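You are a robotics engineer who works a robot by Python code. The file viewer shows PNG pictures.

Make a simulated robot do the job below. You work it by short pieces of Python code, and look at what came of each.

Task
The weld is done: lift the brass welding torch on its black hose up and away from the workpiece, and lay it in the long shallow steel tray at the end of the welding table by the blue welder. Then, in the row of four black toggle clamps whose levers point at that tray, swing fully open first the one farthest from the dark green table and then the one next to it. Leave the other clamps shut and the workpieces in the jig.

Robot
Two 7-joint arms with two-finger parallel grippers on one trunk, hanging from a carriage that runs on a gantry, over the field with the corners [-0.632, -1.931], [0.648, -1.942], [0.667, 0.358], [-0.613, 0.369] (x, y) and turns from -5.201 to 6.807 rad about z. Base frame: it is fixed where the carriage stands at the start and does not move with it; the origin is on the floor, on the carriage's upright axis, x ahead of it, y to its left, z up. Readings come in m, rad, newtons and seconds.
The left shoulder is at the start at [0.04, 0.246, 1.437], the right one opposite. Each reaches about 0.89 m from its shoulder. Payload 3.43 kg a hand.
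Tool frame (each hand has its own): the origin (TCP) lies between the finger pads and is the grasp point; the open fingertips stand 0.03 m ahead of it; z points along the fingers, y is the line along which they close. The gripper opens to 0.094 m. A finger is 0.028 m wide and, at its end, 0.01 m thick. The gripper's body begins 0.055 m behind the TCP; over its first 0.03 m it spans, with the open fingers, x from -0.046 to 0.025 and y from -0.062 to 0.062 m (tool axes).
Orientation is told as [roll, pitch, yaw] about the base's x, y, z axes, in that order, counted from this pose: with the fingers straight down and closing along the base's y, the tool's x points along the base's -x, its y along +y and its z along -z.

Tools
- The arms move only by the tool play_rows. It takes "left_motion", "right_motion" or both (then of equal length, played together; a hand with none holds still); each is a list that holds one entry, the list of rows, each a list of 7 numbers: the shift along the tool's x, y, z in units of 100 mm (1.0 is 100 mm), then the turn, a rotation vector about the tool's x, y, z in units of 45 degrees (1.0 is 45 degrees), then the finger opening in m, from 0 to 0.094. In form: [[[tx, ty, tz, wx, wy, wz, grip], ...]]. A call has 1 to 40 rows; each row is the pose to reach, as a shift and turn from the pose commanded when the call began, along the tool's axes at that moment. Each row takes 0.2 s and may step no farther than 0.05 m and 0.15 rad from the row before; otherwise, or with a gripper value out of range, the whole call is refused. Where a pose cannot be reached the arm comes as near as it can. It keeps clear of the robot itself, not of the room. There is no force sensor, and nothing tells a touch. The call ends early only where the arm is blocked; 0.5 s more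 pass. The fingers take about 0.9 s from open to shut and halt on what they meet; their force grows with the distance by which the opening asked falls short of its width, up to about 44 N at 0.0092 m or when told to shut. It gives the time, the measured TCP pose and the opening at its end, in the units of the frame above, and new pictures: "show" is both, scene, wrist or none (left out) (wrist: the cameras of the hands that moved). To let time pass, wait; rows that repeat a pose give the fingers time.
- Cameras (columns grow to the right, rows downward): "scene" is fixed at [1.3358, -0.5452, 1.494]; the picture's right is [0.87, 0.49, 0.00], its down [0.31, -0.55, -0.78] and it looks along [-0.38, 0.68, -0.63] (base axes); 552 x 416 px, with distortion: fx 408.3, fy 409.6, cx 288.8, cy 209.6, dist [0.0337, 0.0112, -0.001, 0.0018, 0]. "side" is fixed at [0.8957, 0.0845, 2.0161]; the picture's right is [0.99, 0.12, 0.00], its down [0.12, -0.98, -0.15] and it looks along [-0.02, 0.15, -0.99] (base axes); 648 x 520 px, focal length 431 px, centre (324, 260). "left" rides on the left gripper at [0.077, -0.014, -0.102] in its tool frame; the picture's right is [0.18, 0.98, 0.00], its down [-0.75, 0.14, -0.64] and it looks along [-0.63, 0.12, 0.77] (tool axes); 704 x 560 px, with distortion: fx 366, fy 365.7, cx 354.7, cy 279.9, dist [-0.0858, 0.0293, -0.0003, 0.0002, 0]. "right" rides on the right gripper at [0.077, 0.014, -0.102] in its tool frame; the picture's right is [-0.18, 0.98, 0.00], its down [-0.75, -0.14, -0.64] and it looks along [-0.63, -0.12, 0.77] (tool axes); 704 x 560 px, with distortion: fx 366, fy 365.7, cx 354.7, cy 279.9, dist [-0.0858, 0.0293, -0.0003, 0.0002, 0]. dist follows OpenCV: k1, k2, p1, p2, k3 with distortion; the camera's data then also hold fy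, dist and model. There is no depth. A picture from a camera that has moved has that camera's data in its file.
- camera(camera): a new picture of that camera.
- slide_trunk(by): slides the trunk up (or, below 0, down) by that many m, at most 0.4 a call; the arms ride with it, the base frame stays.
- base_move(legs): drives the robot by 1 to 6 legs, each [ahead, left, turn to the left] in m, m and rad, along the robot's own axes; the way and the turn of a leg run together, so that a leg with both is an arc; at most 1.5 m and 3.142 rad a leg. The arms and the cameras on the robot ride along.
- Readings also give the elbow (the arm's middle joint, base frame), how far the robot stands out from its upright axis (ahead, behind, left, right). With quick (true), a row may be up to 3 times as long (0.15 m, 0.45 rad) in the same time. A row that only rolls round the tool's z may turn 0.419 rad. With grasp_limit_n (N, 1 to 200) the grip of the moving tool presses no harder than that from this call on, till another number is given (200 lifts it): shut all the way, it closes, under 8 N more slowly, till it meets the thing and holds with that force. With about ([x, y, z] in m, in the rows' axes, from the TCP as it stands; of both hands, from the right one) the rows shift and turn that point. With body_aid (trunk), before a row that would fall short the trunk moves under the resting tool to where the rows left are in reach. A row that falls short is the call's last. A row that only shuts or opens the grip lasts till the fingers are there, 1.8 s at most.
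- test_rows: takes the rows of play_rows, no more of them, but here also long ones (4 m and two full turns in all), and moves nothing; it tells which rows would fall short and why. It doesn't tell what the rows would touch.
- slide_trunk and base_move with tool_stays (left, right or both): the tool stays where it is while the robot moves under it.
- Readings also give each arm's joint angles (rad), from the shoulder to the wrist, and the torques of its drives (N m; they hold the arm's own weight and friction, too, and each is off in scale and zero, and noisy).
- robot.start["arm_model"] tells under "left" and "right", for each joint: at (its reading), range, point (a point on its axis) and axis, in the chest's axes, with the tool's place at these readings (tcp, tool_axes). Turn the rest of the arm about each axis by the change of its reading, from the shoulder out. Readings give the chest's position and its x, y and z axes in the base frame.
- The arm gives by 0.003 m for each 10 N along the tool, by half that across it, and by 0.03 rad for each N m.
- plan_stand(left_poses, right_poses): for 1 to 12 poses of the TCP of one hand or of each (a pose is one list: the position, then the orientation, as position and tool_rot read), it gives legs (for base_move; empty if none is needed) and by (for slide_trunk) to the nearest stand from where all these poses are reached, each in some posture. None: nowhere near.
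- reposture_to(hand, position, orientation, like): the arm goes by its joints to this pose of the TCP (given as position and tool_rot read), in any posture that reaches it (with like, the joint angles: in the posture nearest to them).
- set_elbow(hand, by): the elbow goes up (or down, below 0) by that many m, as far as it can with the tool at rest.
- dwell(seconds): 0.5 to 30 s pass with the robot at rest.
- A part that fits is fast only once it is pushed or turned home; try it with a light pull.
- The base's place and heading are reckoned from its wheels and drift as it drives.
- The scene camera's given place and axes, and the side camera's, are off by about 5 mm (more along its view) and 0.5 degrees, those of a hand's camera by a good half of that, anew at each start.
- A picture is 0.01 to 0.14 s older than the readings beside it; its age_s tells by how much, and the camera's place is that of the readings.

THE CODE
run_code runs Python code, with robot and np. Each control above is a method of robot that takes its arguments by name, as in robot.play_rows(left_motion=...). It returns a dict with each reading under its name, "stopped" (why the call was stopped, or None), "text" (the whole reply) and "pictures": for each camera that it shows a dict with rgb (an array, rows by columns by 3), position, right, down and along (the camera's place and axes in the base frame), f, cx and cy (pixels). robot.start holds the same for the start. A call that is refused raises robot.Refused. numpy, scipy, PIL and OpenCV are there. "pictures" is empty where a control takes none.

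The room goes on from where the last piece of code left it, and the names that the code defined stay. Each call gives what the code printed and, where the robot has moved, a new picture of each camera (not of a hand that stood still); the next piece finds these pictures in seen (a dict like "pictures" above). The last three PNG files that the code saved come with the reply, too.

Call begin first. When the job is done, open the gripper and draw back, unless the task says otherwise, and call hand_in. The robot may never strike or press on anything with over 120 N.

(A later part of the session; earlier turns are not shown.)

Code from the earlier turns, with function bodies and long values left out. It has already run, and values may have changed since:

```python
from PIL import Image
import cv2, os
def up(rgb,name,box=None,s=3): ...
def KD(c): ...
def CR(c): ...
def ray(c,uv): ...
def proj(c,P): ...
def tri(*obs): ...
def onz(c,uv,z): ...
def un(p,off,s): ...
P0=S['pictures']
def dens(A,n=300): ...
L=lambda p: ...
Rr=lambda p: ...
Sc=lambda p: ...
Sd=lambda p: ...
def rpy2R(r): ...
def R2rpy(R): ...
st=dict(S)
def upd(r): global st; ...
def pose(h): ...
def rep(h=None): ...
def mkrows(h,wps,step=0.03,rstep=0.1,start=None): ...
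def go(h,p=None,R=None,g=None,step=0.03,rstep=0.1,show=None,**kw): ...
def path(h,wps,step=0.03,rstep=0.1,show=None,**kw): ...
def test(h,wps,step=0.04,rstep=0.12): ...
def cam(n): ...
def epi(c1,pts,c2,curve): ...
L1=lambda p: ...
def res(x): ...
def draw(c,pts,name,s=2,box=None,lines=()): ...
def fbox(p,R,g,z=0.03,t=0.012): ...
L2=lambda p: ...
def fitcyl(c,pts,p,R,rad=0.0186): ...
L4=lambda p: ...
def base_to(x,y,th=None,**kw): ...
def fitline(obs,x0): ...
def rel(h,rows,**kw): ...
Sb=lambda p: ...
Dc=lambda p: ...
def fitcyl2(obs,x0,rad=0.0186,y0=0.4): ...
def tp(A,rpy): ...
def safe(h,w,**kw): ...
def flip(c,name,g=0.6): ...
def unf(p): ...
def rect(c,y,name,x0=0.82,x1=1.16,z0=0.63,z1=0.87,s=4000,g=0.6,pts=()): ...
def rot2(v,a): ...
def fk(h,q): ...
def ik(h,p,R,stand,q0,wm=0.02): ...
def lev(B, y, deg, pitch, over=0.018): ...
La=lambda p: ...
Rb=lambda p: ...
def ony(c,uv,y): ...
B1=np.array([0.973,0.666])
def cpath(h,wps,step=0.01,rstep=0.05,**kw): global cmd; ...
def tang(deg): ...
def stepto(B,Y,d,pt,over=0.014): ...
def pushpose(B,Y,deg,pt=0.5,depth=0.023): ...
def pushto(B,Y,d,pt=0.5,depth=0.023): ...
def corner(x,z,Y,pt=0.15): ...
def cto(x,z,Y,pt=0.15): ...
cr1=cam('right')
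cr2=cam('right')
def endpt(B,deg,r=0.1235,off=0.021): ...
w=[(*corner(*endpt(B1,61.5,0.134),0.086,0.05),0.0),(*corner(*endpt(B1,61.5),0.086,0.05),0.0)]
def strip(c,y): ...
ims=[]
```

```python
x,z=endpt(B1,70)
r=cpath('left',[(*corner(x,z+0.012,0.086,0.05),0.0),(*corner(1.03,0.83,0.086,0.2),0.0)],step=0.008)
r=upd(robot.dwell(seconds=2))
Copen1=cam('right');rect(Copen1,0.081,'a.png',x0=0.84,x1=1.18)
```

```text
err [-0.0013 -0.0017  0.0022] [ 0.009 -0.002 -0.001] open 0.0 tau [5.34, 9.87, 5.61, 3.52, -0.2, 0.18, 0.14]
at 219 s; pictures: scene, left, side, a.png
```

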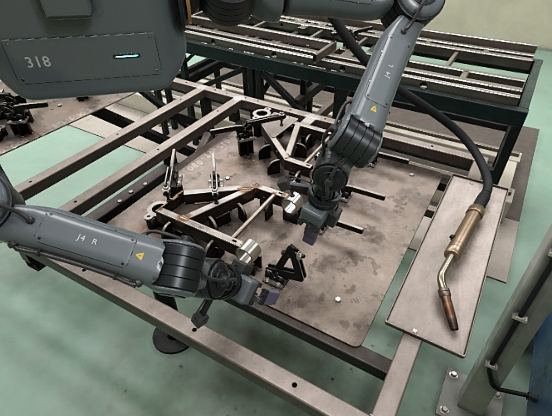

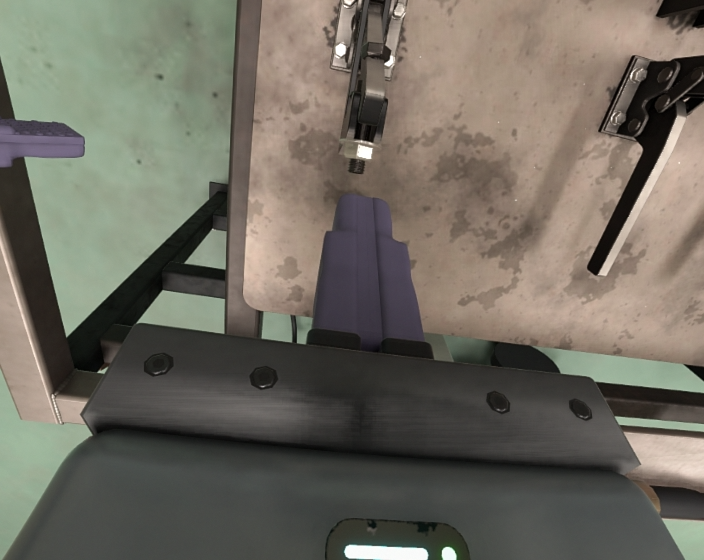

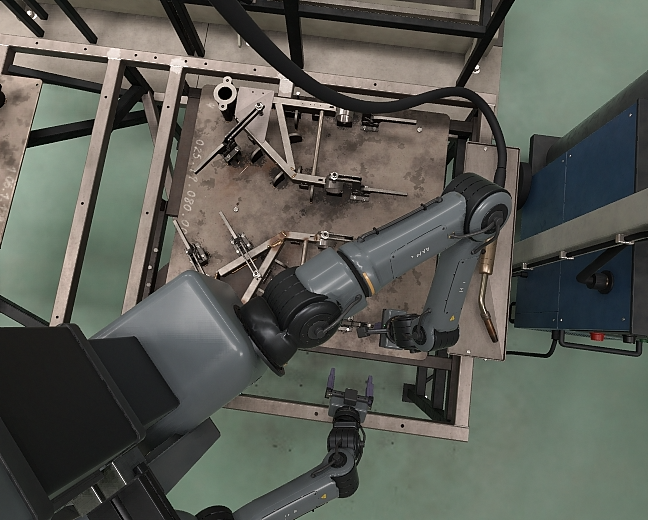

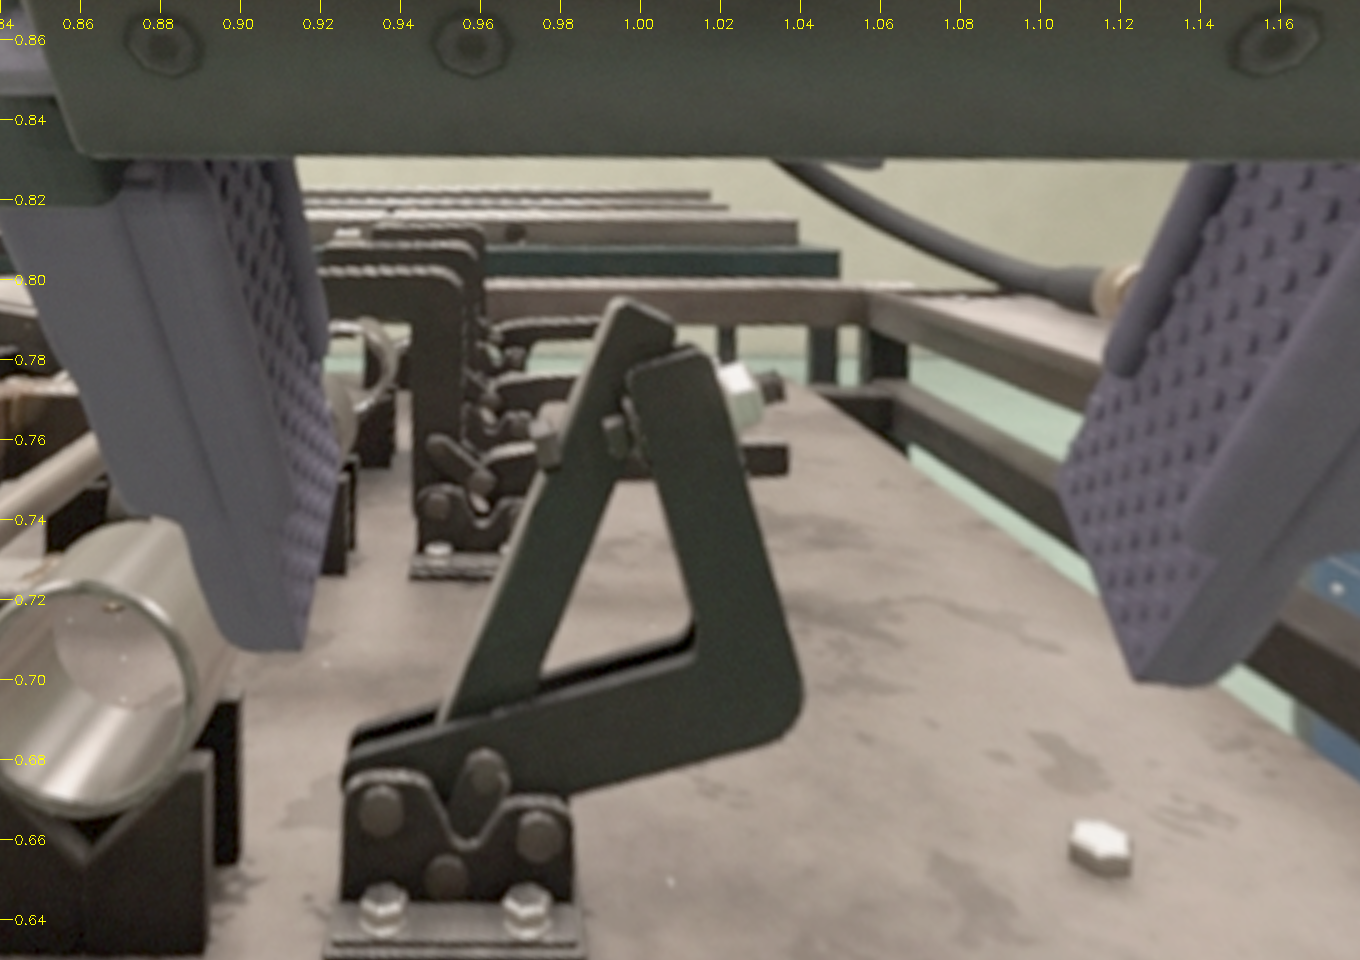

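```python
epi(P0['scene'],[(322,0),(345,38),(375,70),(410,97),(445,124),(470,150),(487,185)],P0['side'],[(213,0),(260,45),(300,80),(350,103),(400,105),(450,92),(480,100),(498,135),(500,175)])
for stand in [(0.655,0.08,-0.813,1.337),(0.655,0.03,-0.813,1.337),(0.655,0.08,-0.813,1.40)]:
    q=np.array([0.74,0.76,-1.88,0.73,-1.16,0.8,2.24])
    for P in [lev(B1,0.33,0,0.85),lev(B1,0.33,15,0.58),lev(B1,0.33,52,0.55),corner(1.0,0.79,0.33,0.05)]:
        q,e,mg,el=ik('left',*P,stand,q);print(stand,round(e,3),round(mg,2),q.round(2),el.round(2))
```

```text
(322, 0) [0.8296 0.5324 1.2377] 0.0001
(345, 38) [0.8913 0.5621 1.1444] 0.0001
(375, 70) [0.9708 0.619  1.0517] 0.0002
(410, 97) [1.071  0.6926 0.962 ] 0.0006
(445, 124) [1.1802 0.7894 0.8537] 0.0005
(470, 150) [1.2757 0.837  0.7573] 0.0001
(487, 185) [1.3598 0.6129 0.7789] 0.0001
(0.655, 0.08, -0.813, 1.337) 0.0 0.4 [ 0.62  0.9  -1.94  0.73 -1.06  0.87  2.11] [1.13 0.3  1.14]
(0.655, 0.08, -0.813, 1.337) 0.0 0.51 [ 0.19  1.28 -1.21  1.37 -0.96  0.28  2.3 ] [1.11 0.41 1.22]
(0.655, 0.08, -0.813, 1.337) 0.0 0.53 [-0.05  1.47 -1.08  1.75 -0.8   0.17  2.47] [1.11 0.44 1.28]
(0.655, 0.08, -0.813, 1.337) 0.0 0.34 [-0.05  1.67 -1.39  2.17 -0.19 -0.46  2.49] [1.11 0.45 1.34]
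(0.655, 0.03, -0.813, 1.337) 0.0 0.45 [ 0.56  0.9  -2.    0.64 -1.01  0.97  2.05] [1.12 0.26 1.13]
(0.655, 0.03, -0.813, 1.337) 0.0 0.55 [ 0.08  1.31 -1.17  1.32 -0.91  0.34  2.22] [1.11 0.38 1.22]
(0.655, 0.03, -0.813, 1.337) 0.0 0.59 [-0.07  1.53 -1.18  1.7  -0.69  0.25  2.41] [1.11 0.4  1.29]
(0.655, 0.03, -0.813, 1.337) 0.0 0.4 [-0.1   1.71 -1.48  2.11 -0.02 -0.36  2.4 ] [1.11 0.4  1.35]
(0.655, 0.08, -0.813, 1.4) 0.001 0.26 [ 0.5   0.64 -2.3   0.35 -0.47  1.24  2.56] [1.08 0.26 1.14]
(0.655, 0.08, -0.813, 1.4) 0.0 0.51 [ 0.23  1.07 -1.26  1.07 -0.96  0.31  2.18] [1.1  0.38 1.22]
(0.655, 0.08, -0.813, 1.4) 0.0 0.6 [-0.08  1.27 -1.01  1.51 -0.86  0.14  2.35] [1.1  0.43 1.27]
(0.655, 0.08, -0.813, 1.4) 0.0 0.54 [-0.17  1.48 -1.26  1.97 -0.19 -0.45  2.44] [1.1  0.45 1.34]
at 219 s; pictures: none, as the robot has not moved
```

```python
r=safe('left',[((1.11,0.10,0.88),rpy2R([0,0.55,0]),0.035)],step=0.02,rstep=0.06,grasp_limit_n=200)
r=safe('right',[((0.985,-0.06,0.89),rpy2R([0,-0.5,1.5]),0.094)],step=0.02)
r=base_to(0.655,0.055);rep()
r=safe('left',[((1.125,0.33,0.87),rpy2R([0,0.7,0]),0.035),((1.13,0.33,0.79),rpy2R([0,0.8,0]),0.035)],step=0.02,rstep=0.06,show='wrist');rep('left')
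Pl15=r['pictures']['left']
r=safe('right',[((0.985,0.15,0.865),rpy2R([0,-0.5,1.5]),0.094)],step=0.02,rstep=0.08,show='wrist');rep('right')
up(Pl15['rgb'],'a.png',(0,0,704,400),2)
if r: Pr8=r['pictures']['right'];flip(Pr8,'b.png')
```

```text
left [1.1105 0.1992 0.8805] [-0.003  0.552 -0.001] open 0.0351 q [ 0.785  1.461 -1.478  1.805 -1.169  0.264  2.639] elb [1.1353 0.3898 1.2885] tau [ 8.02 10.79  7.12  1.43 -0.65  0.62  0.06]
right [0.9865 0.0397 0.8901] [-0.009 -0.503  1.511] open 0.0939 q [ 1.005 -0.204 -1.653  1.326 -1.114 -0.164  0.648] elb [ 0.7645 -0.2723  1.1615] tau [15.86 -6.38  7.65  4.75  0.56  0.27  0.14]
t 223.5 base [0.6494, 0.0598, -0.813] chest [0.6522, 0.0568, 1.3382]
left [1.1287 0.3309 0.7907] [-0.002  0.801 -0.002] open 0.0351 q [ 0.62   1.203 -1.632  1.042 -1.278  0.621  2.03 ] elb [1.139  0.3456 1.2122] tau [ 7.79 13.99  3.37 -1.93 -1.36  0.46  0.06]
t 226.5 base [0.6494, 0.0601, -0.813] chest [0.6519, 0.059, 1.3378]
NOT RUN: right hand would fall short: row 5, 6 (row 5: the arm would meet the robot's body; short by 0.003 m and 0.0 rad; the last pose is in reach with the trunk moved by -0.35 m; with body_aid the robot looks for a place from which the rows are in reach)
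right [0.9866 0.0427 0.8896] [-0.009 -0.503  1.511] open 0.0939 q [ 1.005 -0.204 -1.653  1.326 -1.114 -0.164  0.648] elb [ 0.7612 -0.2724  1.1626] tau [15.75 -6.45  7.8   4.57  0.56  0.27  0.17]
t 226.5 base [0.6494, 0.0601, -0.813] chest [0.6519, 0.059, 1.3378]
at 226 s; pictures: scene, right, left, side, a.png
```

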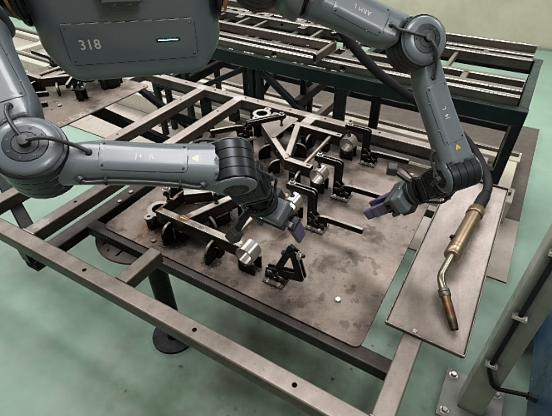

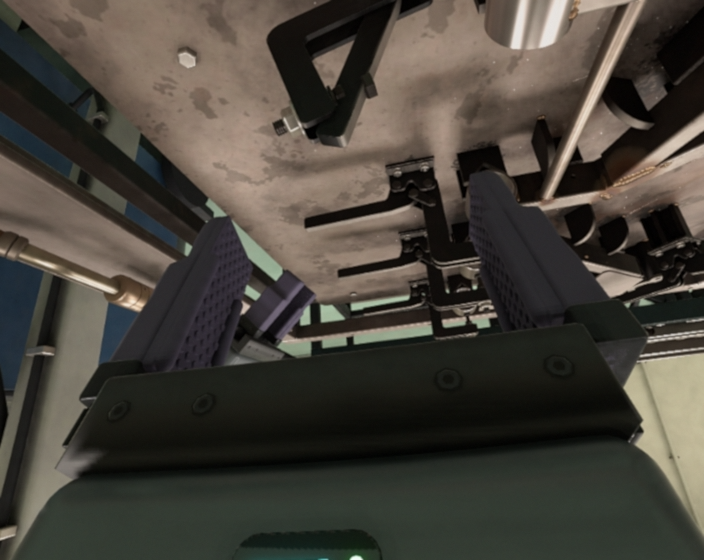

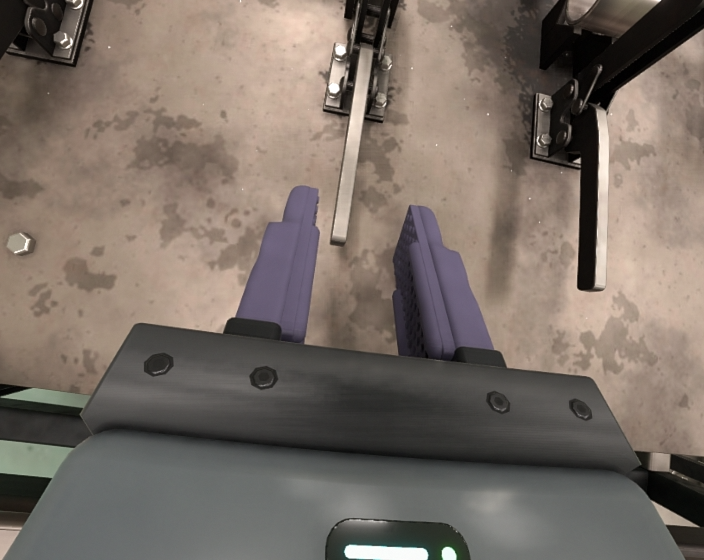

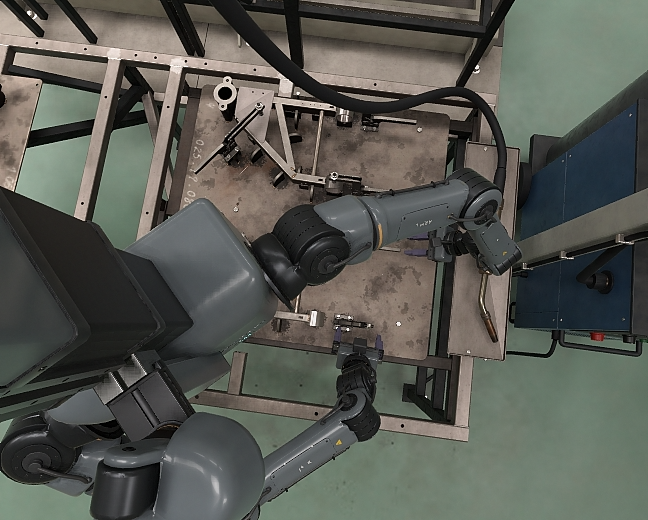

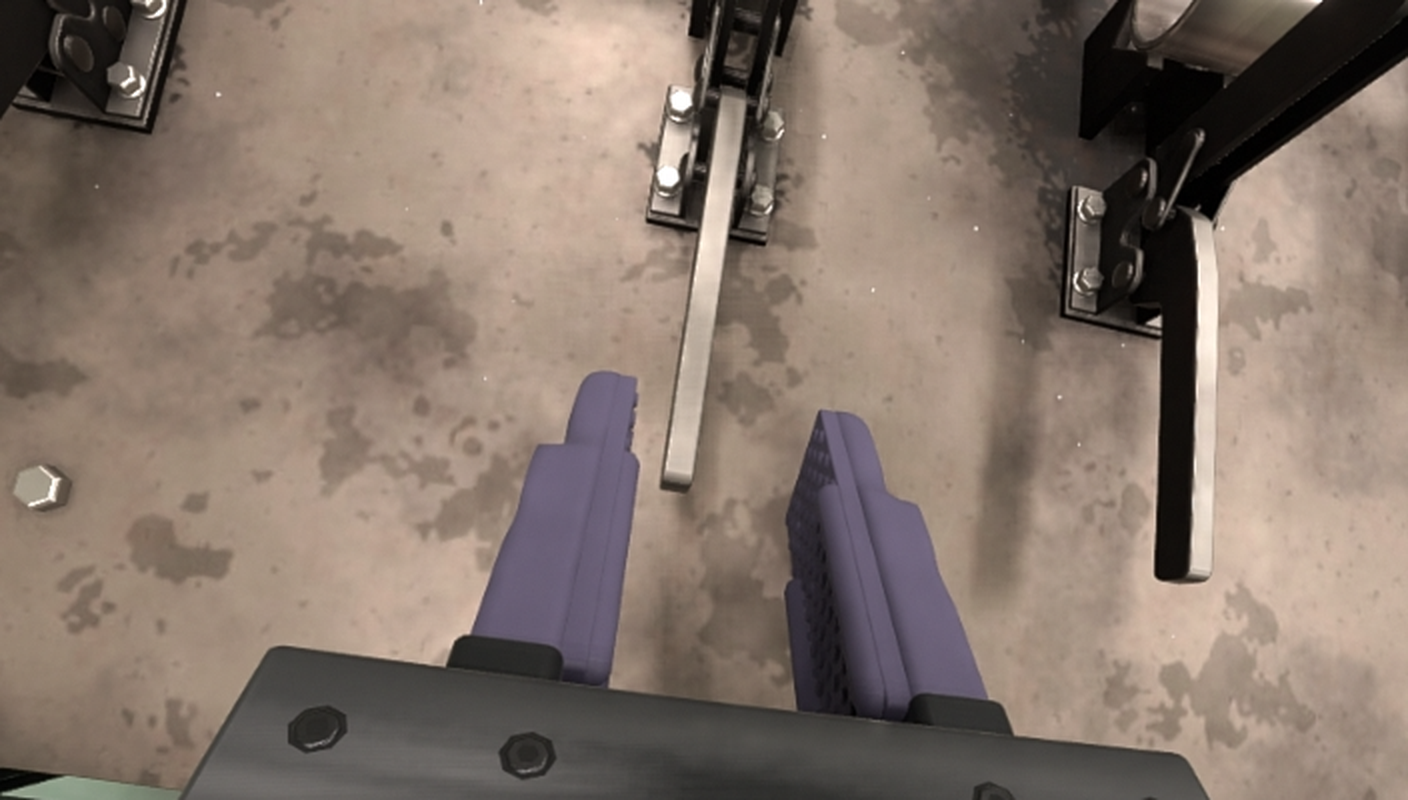

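```python
r=safe('right',[((0.985,0.10,0.88),rpy2R([0,-0.5,1.5]),0.094)],step=0.02,rstep=0.08,show='wrist');rep('right')
Pr8=cam('right');Pl15=cam('left');flip(Pr8,'b.png')
La=lambda p:(Pl15,un(p,(0,0),2))
for u in[(677,476),(701,300),(733,95)]: print(onz(*La(u),0.698))
print('bolts',onz(*La((667,178)),0.6527),onz(*La((680,102)),0.6527))
rect(Pr8,0.3245,'a.png',x0=0.84,x1=1.18,pts=[(0.973,0.666),(1.0995,0.698),(1.0995,0.684)])
```

```text
right [0.9837 0.0992 0.8815] [ 0.001 -0.497  1.498] open 0.0939 q [ 0.949 -0.328 -1.693  1.239 -1.086 -0.215  0.684] elb [ 0.7758 -0.2231  1.1534] tau [14.36 -8.53  7.44  5.04  0.57  0.2   0.17]
t 227.6 base [0.6494, 0.0601, -0.813] chest [0.6518, 0.0586, 1.3378]
[1.101  0.3288 0.698 ]
[1.0436 0.3287 0.698 ]
[0.9689 0.3297 0.698 ]
bolts [0.9739 0.3115 0.6527] [0.9397 0.3119 0.6527]
at 228 s; pictures: scene, right, side, b.png, a.png
```

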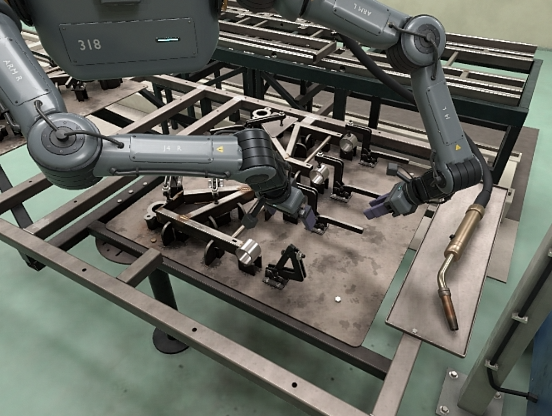

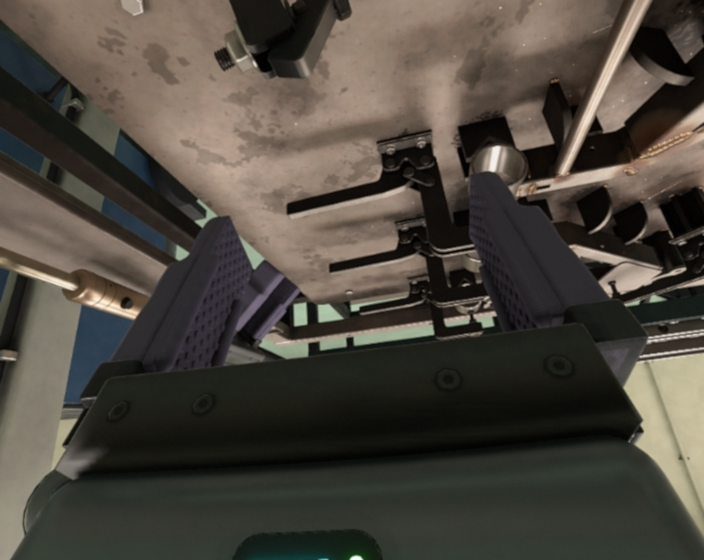

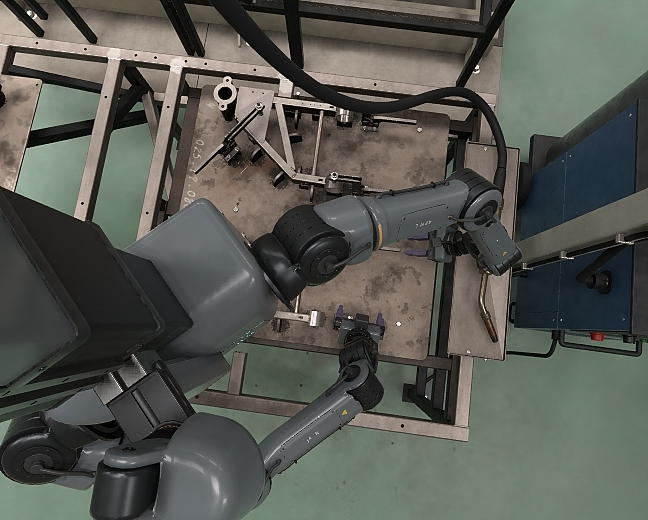

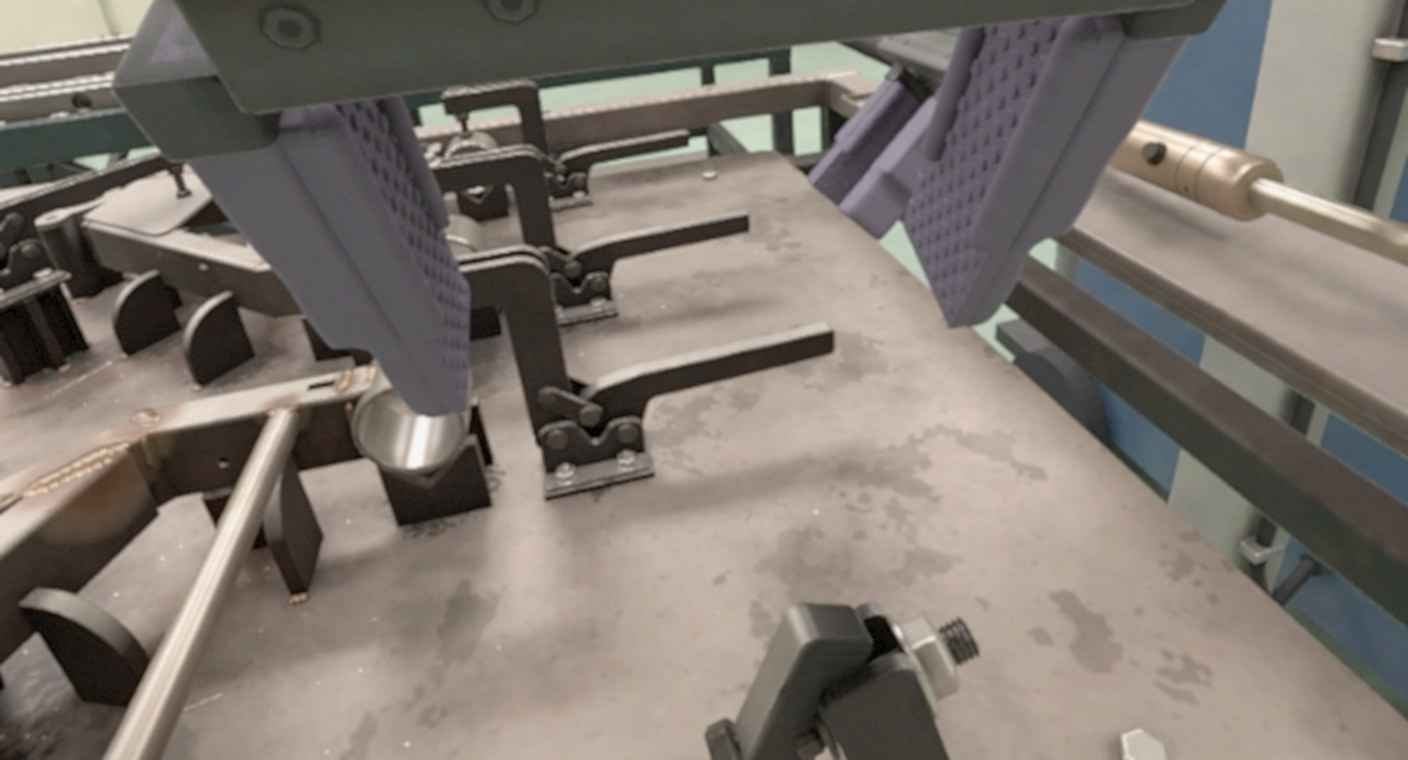

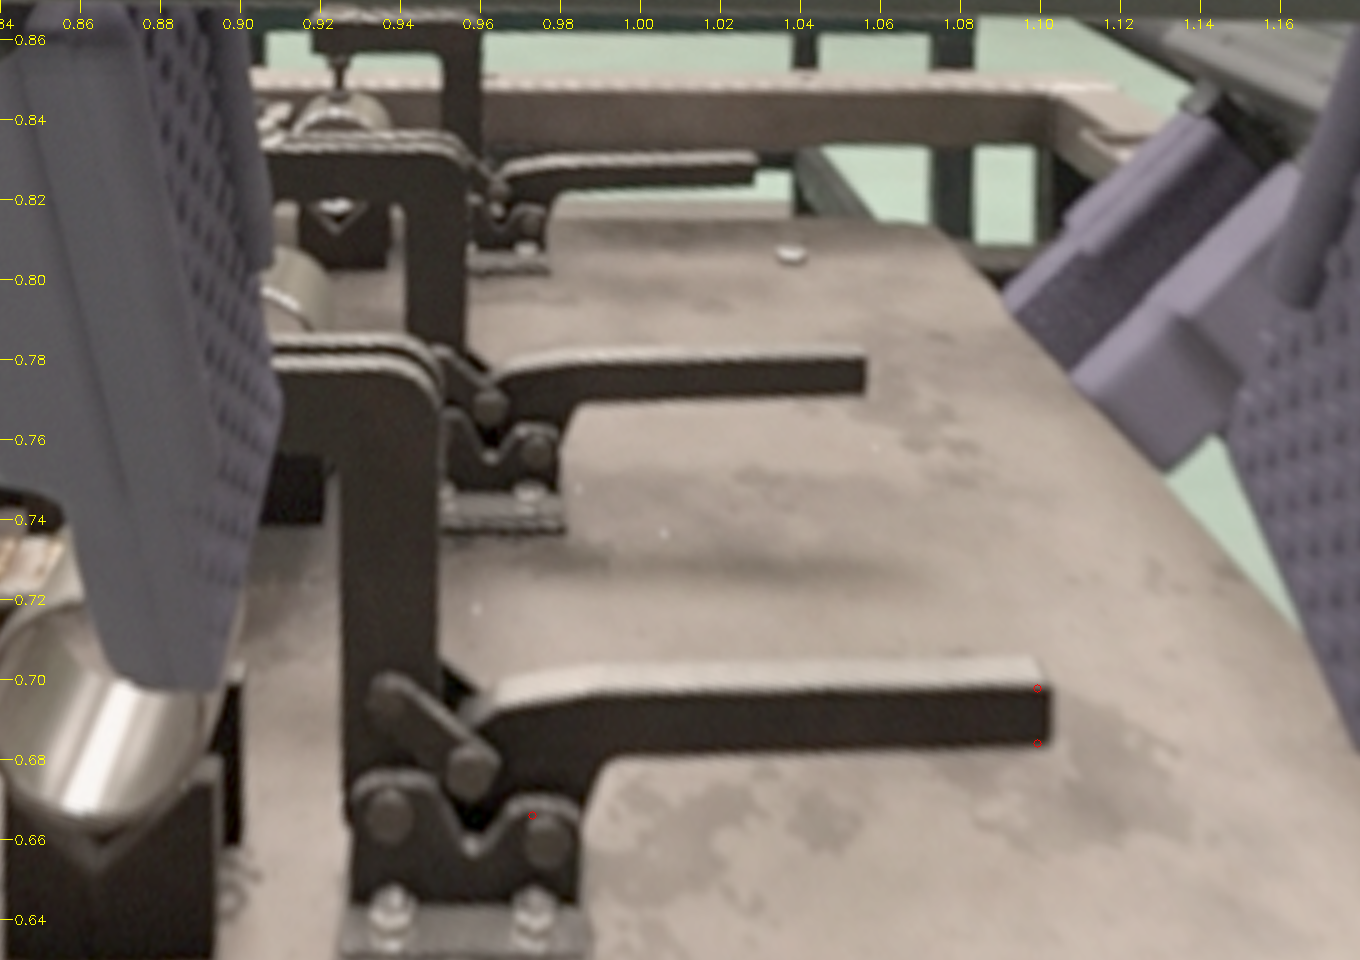

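```python
B2=np.array([0.9767,0.666]);Y2=0.328
pg,Rg=lev(B2,Y2,0,0.8,0.014)
arc=[(*lev(B2,Y2,d,pt,0.014),0.0) for d,pt in((15,0.54),(30,0.5),(50,0.55))]+[(*corner(1.0,0.79,Y2,0.05),0.0)]
test('left',[(pg-0.03*Rg[:,2],Rg,0.035),(pg,Rg,0.035)]+arc,step=0.02)
r=safe('left',[(pg-0.03*Rg[:,2],Rg,0.035)],step=0.015);rep('left')
r=safe('left',[(pg,Rg,0.035)],step=0.01,show='wrist');rep('left');print(pg)
cmd=(pg,Rg)
rect(cam('right'),0.3235,'a.png',x0=0.84,x1=1.18)
```

```text
every row is in reach
left [1.1289 0.329  0.7274] [-0.002  0.801 -0.002] open 0.0351 q [ 0.6    0.93  -1.817  0.646 -1.206  0.81   1.943] elb [1.1275 0.2846 1.1475] tau [ 7.87 12.48  1.34 -3.15 -1.23  0.47  0.04]
t 229.2 base [0.6494, 0.0602, -0.813] chest [0.6538, 0.0578, 1.3391]
left [1.1084 0.3279 0.7098] [-0.002  0.801 -0.002] open 0.0351 q [ 0.538  0.915 -1.756  0.661 -1.159  0.77   1.977] elb [1.1178 0.288  1.1362] tau [ 7.26 13.83  2.17 -2.54 -1.26  0.37  0.11]
t 230.3 base [0.6494, 0.0601, -0.813] chest [0.6537, 0.0575, 1.3391]
[1.108  0.328  0.7086]
at 230 s; pictures: scene, left, side, a.png
```

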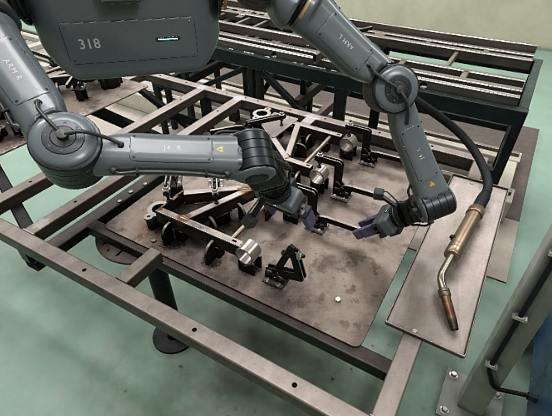

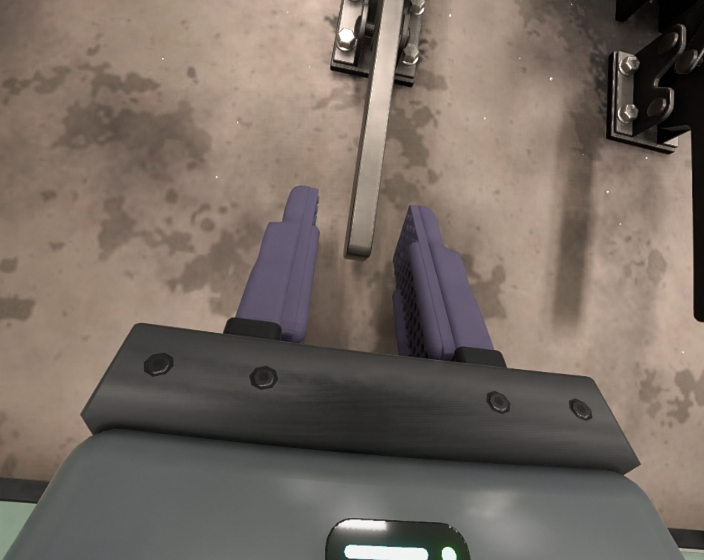

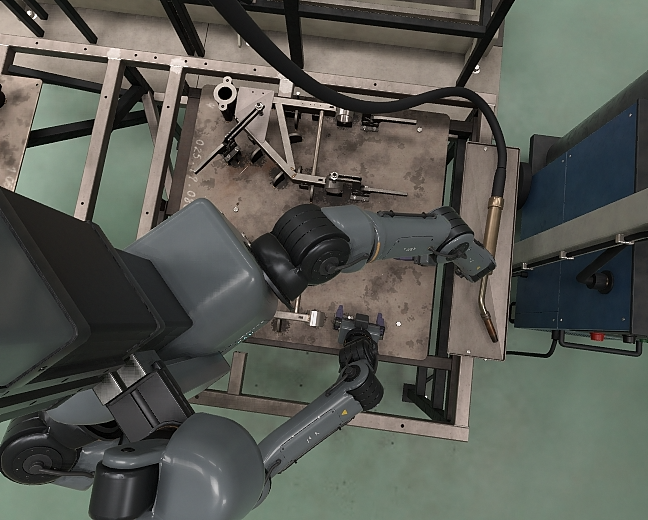

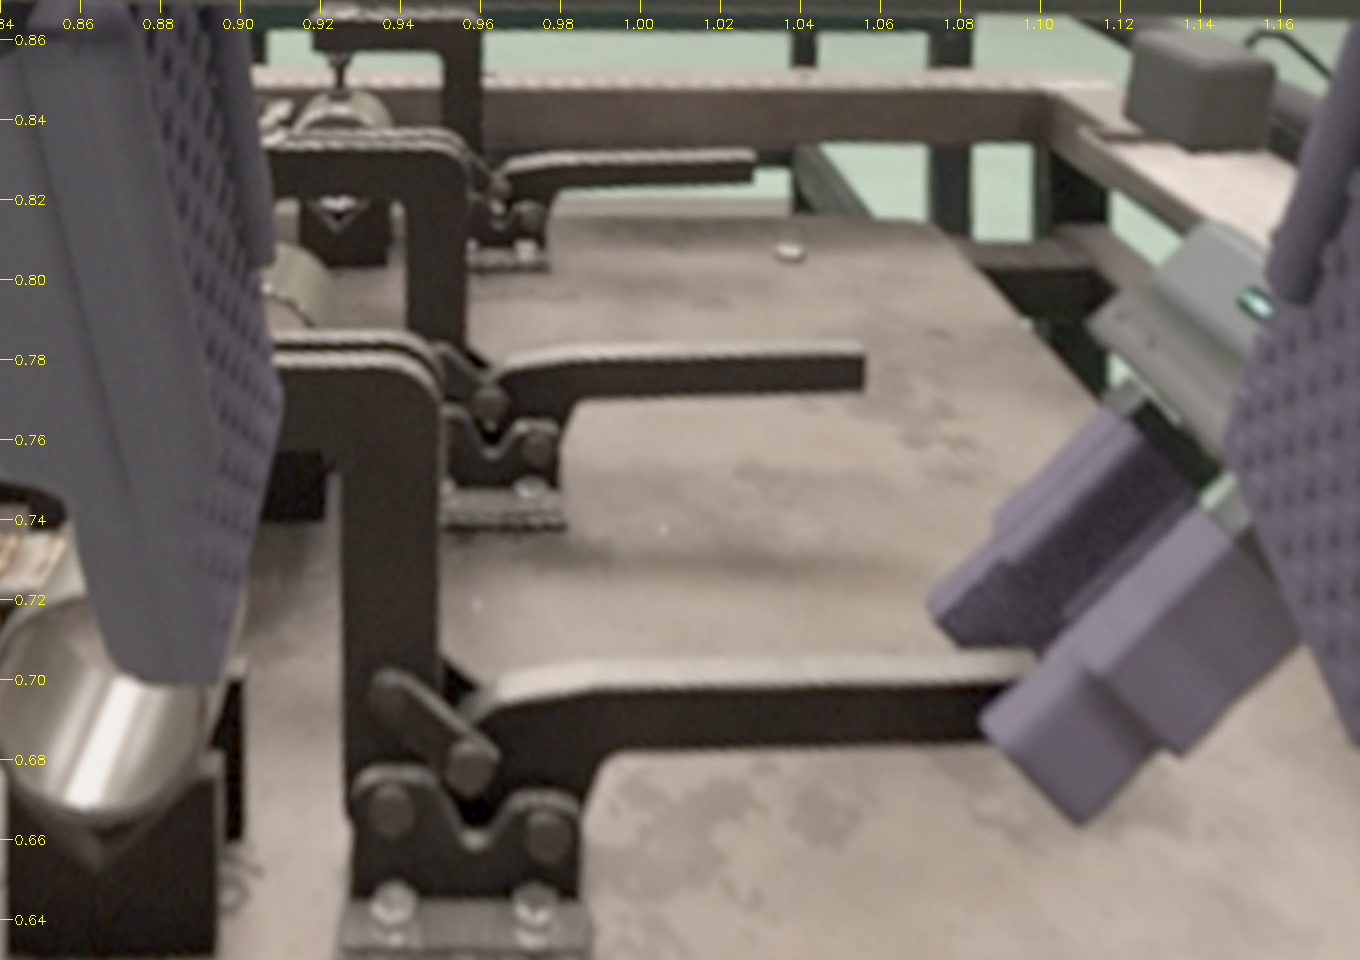

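```python
Y2=0.3285
pg,Rg=lev(B2,Y2,0,0.8,0.015)
r=cpath('left',[(pg,Rg,0.035)])
r=cpath('left',[(pg,Rg,0.0)])
r=cpath('left',[(*lev(B2,Y2,d,0.8-np.radians(d),0.015),0.0) for d in (2,4,6)])
r=cpath('left',[(*lev(B2,Y2,d,0.8-np.radians(d),0.015),0.0) for d in (8,10,12.5,15)])
rect(cam('right'),0.3235,'a.png',x0=0.90,x1=1.14,z0=0.64,z1=0.84)
e=np.linalg.norm(pose('left')[0]-cmd[0])
if e<0.004 and st['left_opening']>0.008:
    r=cpath('left',[(*lev(B2,Y2,d,pt,0.015),0.0) for d,pt in ((17.5,0.53),(20,0.52),(22.5,0.51),(25,0.5),(27.5,0.5),(30,0.5),(32.5,0.5))],grasp_limit_n=25,show='wrist')
    rect(cam('right'),0.3235,'b.png',x0=0.90,x1=1.14,z0=0.64,z1=0.84)
```

```text
err [0.0003 0.0007 0.001 ] [ 0.     0.001 -0.002] open 0.0351 tau [7.56, 13.72, 2.21, -2.42, -1.23, 0.33, 0.04]
err [0.0002 0.0003 0.0009] [-0.002 -0.004 -0.004] open 0.0095 tau [7.77, 13.83, 1.31, -3.31, -1.43, 0.4, 0.11]
err [ 0.0013 -0.0003  0.    ] [ 0.004 -0.008 -0.005] open 0.0095 tau [6.0, 16.58, 3.49, -1.02, -2.11, 1.29, 0.33]
err [0.0012 0.0004 0.0008] [ 0.002 -0.007 -0.001] open 0.0095 tau [4.12, 16.8, 4.23, 1.56, -1.37, 1.26, 0.41]
err [ 0.0013 -0.0001  0.0006] [-0.    -0.016 -0.004] open 0.0096 tau [2.37, 16.49, 2.93, 2.55, -1.59, 1.67, 0.28]
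at 236 s; pictures: scene, left, side, a.png, b.png
```

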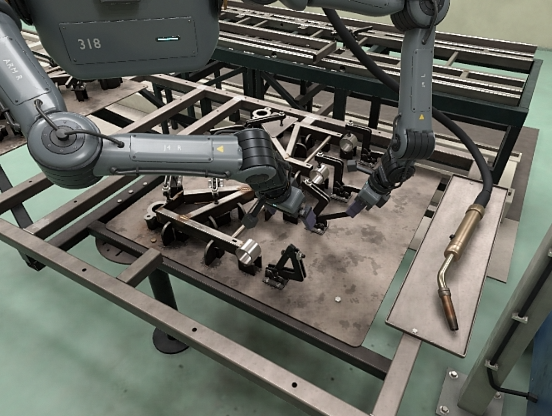

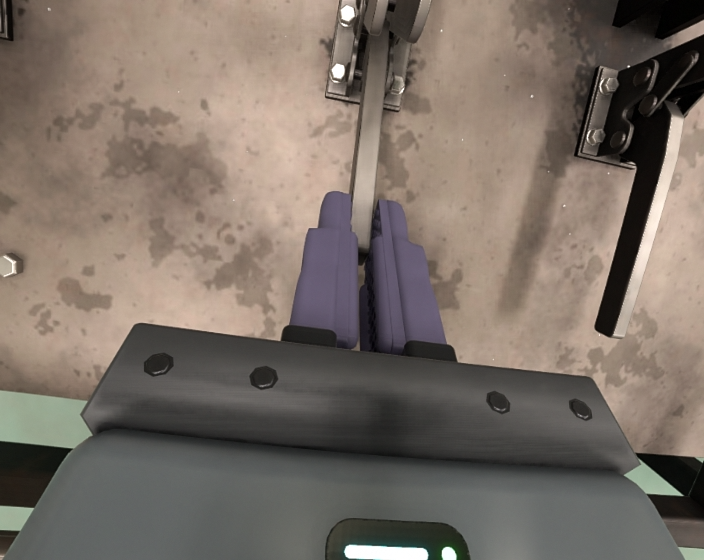

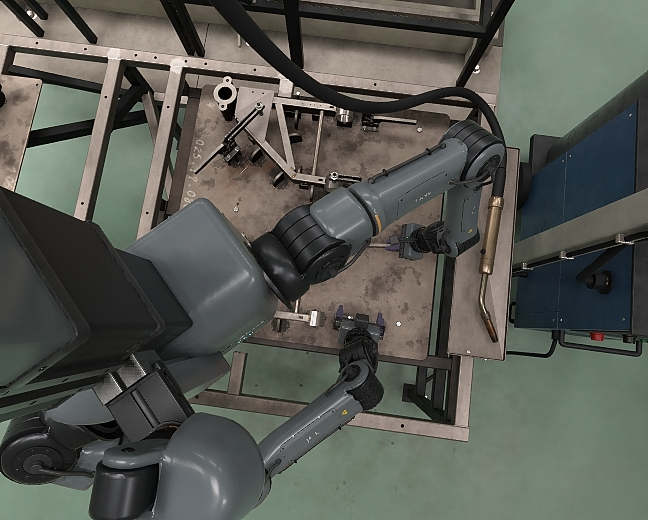

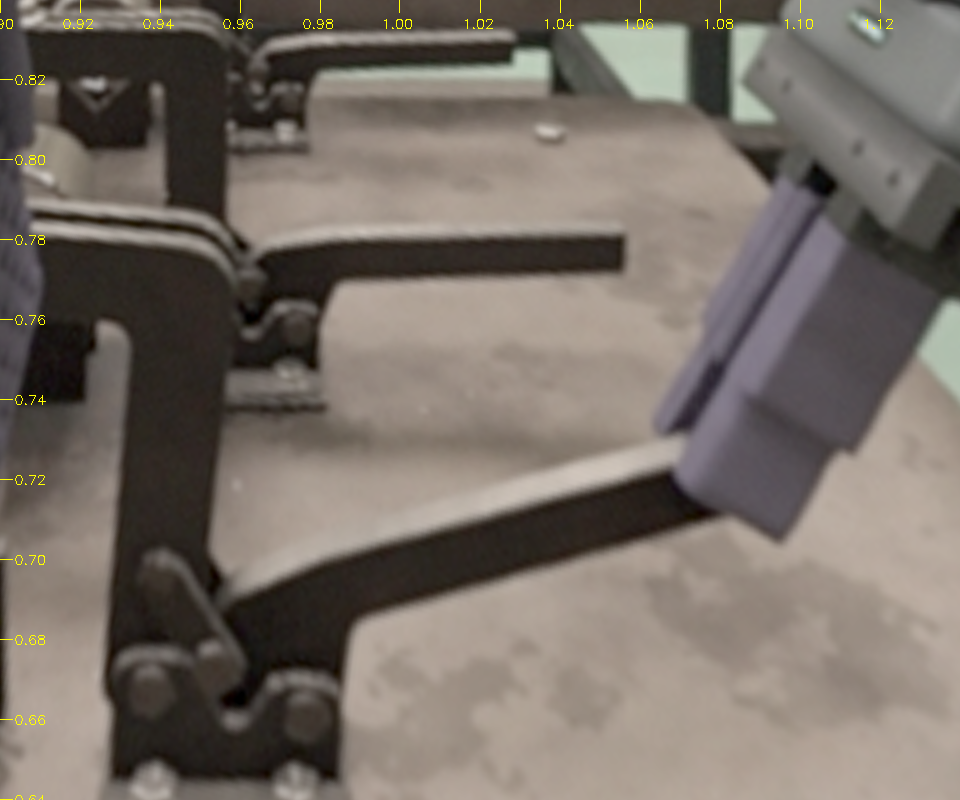

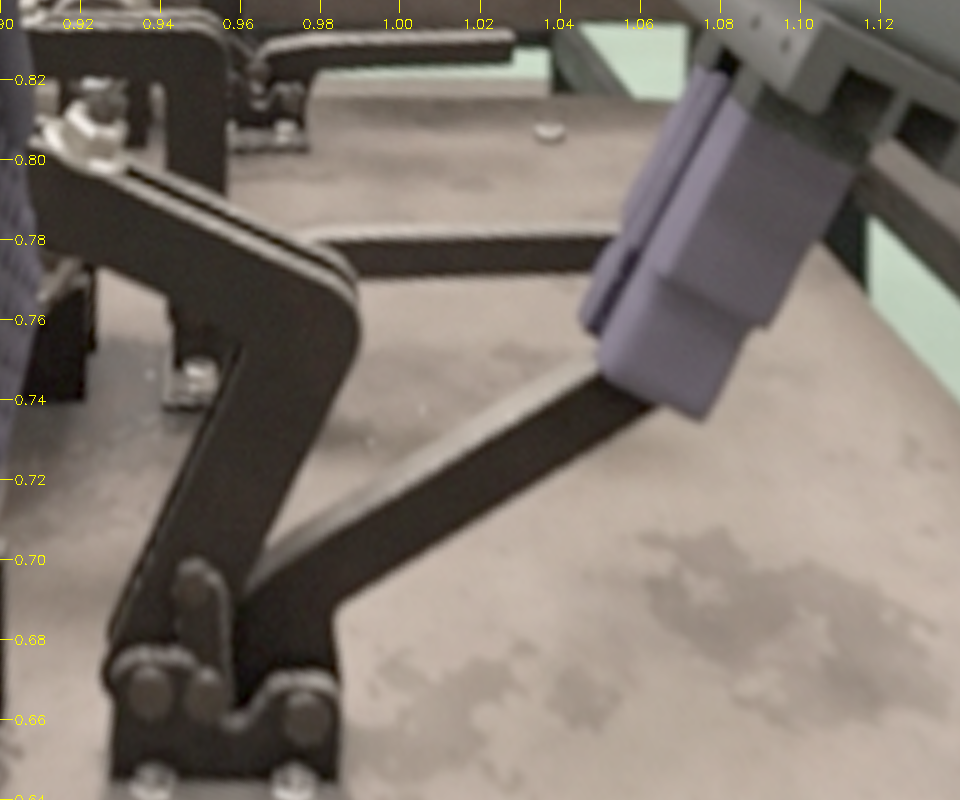

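```python
ok=True
for d,pt,ov in ((37,0.5,0.015),(41.5,0.5,0.014),(46,0.5,0.014),(50,0.54,0.013),(53,0.6,0.012)):
    if stepto(B2,Y2,d,pt,ov)>0.004: ok=False;break
rect(cam('right'),0.3235,'a.png',x0=0.90,x1=1.14,z0=0.64,z1=0.84)
if ok:
    p,R=cmd
    r=cpath('left',[(p,R,0.03)])
    r=cpath('left',[(p+np.array([0.045,0,0.03]),R,0.03)],step=0.012)
    r=cpath('left',[(cmd[0],R,0.0)])
    r=cpath('left',[(*pushpose(B2,Y2+0.0005,42),0.0)],step=0.008)
    for d in (49,52,55,57):
        if pushto(B2,Y2+0.0005,d)>0.0035: break
    rect(cam('right'),0.3235,'b.png',x0=0.90,x1=1.14,z0=0.64,z1=0.84)
```

```text
err [-0.0002 -0.0005  0.0009] [ 0.002 -0.014 -0.006] open 0.0094 tau [2.87, 15.65, 3.33, 2.71, -1.3, 1.76, 0.34]
  deg 37 lag mm -0.7 radial 0.5
err [0.0013 0.0006 0.0004] [ 0.002 -0.014 -0.004] open 0.0094 tau [1.86, 15.69, 2.77, 3.05, -1.4, 1.51, 0.3]
  deg 41.5 lag mm 0.8 radial 1.1
err [ 0.0036 -0.0001  0.0016] [-0.    -0.015 -0.005] open 0.0094 tau [0.81, 15.6, 1.35, 3.35, -1.62, 1.55, 0.29]
  deg 46 lag mm 2.3 radial 3.2
err [0.0011 0.0005 0.001 ] [ 0.001 -0.012 -0.007] open 0.0094 tau [2.09, 15.11, 2.65, 2.71, -1.56, 1.53, 0.29]
  deg 50 lag mm 0.5 radial 1.4
err [0.001  0.0001 0.0019] [ 0.002 -0.013 -0.004] open 0.0093 tau [2.31, 15.23, 2.97, 3.02, -1.3, 1.67, 0.34]
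  deg 53 lag mm 0.1 radial 2.1
err [ 0.0002 -0.0003  0.0016] [ 0.005 -0.001  0.003] open 0.0301 tau [3.69, 15.41, 3.49, 0.72, -0.93, 0.67, 0.08]
err [-0.0005  0.0005  0.0018] [ 0.005 -0.001  0.003] open 0.0301 tau [4.43, 16.51, 4.56, 0.55, -0.99, 0.55, 0.03]
err [0.0002 0.0011 0.0019] [ 0.005 -0.001  0.003] open 0.0 tau [4.2, 16.31, 4.44, 0.21, -0.88, 0.53, 0.09]
err [0.0007 0.     0.0009] [ 0.004  0.001 -0.002] open 0.0 tau [3.45, 16.11, 3.94, 0.42, -0.63, 0.52, 0.02]
err [ 0.002  -0.0014  0.0014] [ 0.004  0.001 -0.002] open 0.0 tau [2.95, 16.51, 3.51, 0.63, -0.69, 0.59, -0.01]
  deg 49 lag mm 1.1 radial 2.2
err [0.0007 0.0002 0.0006] [ 0.004 -0.001 -0.002] open 0.0 tau [2.27, 16.51, 3.07, 1.56, -1.04, 0.67, 0.09]
  deg 52 lag mm 0.4 radial 0.9
err [-0.0002 -0.0007  0.0019] [ 0.002 -0.001 -0.001] open 0.0 tau [2.2, 16.4, 3.37, 1.45, -0.98, 0.75, 0.11]
  deg 55 lag mm -0.9 radial 1.7
err [ 0.0023 -0.0011  0.001 ] [ 0.002 -0.001 -0.001] open 0.0 tau [1.75, 16.45, 2.5, 1.6, -1.1, 0.67, 0.11]
  deg 57 lag mm 1.8 radial 1.8
at 250 s; pictures: scene, left, side, a.png, b.png
```

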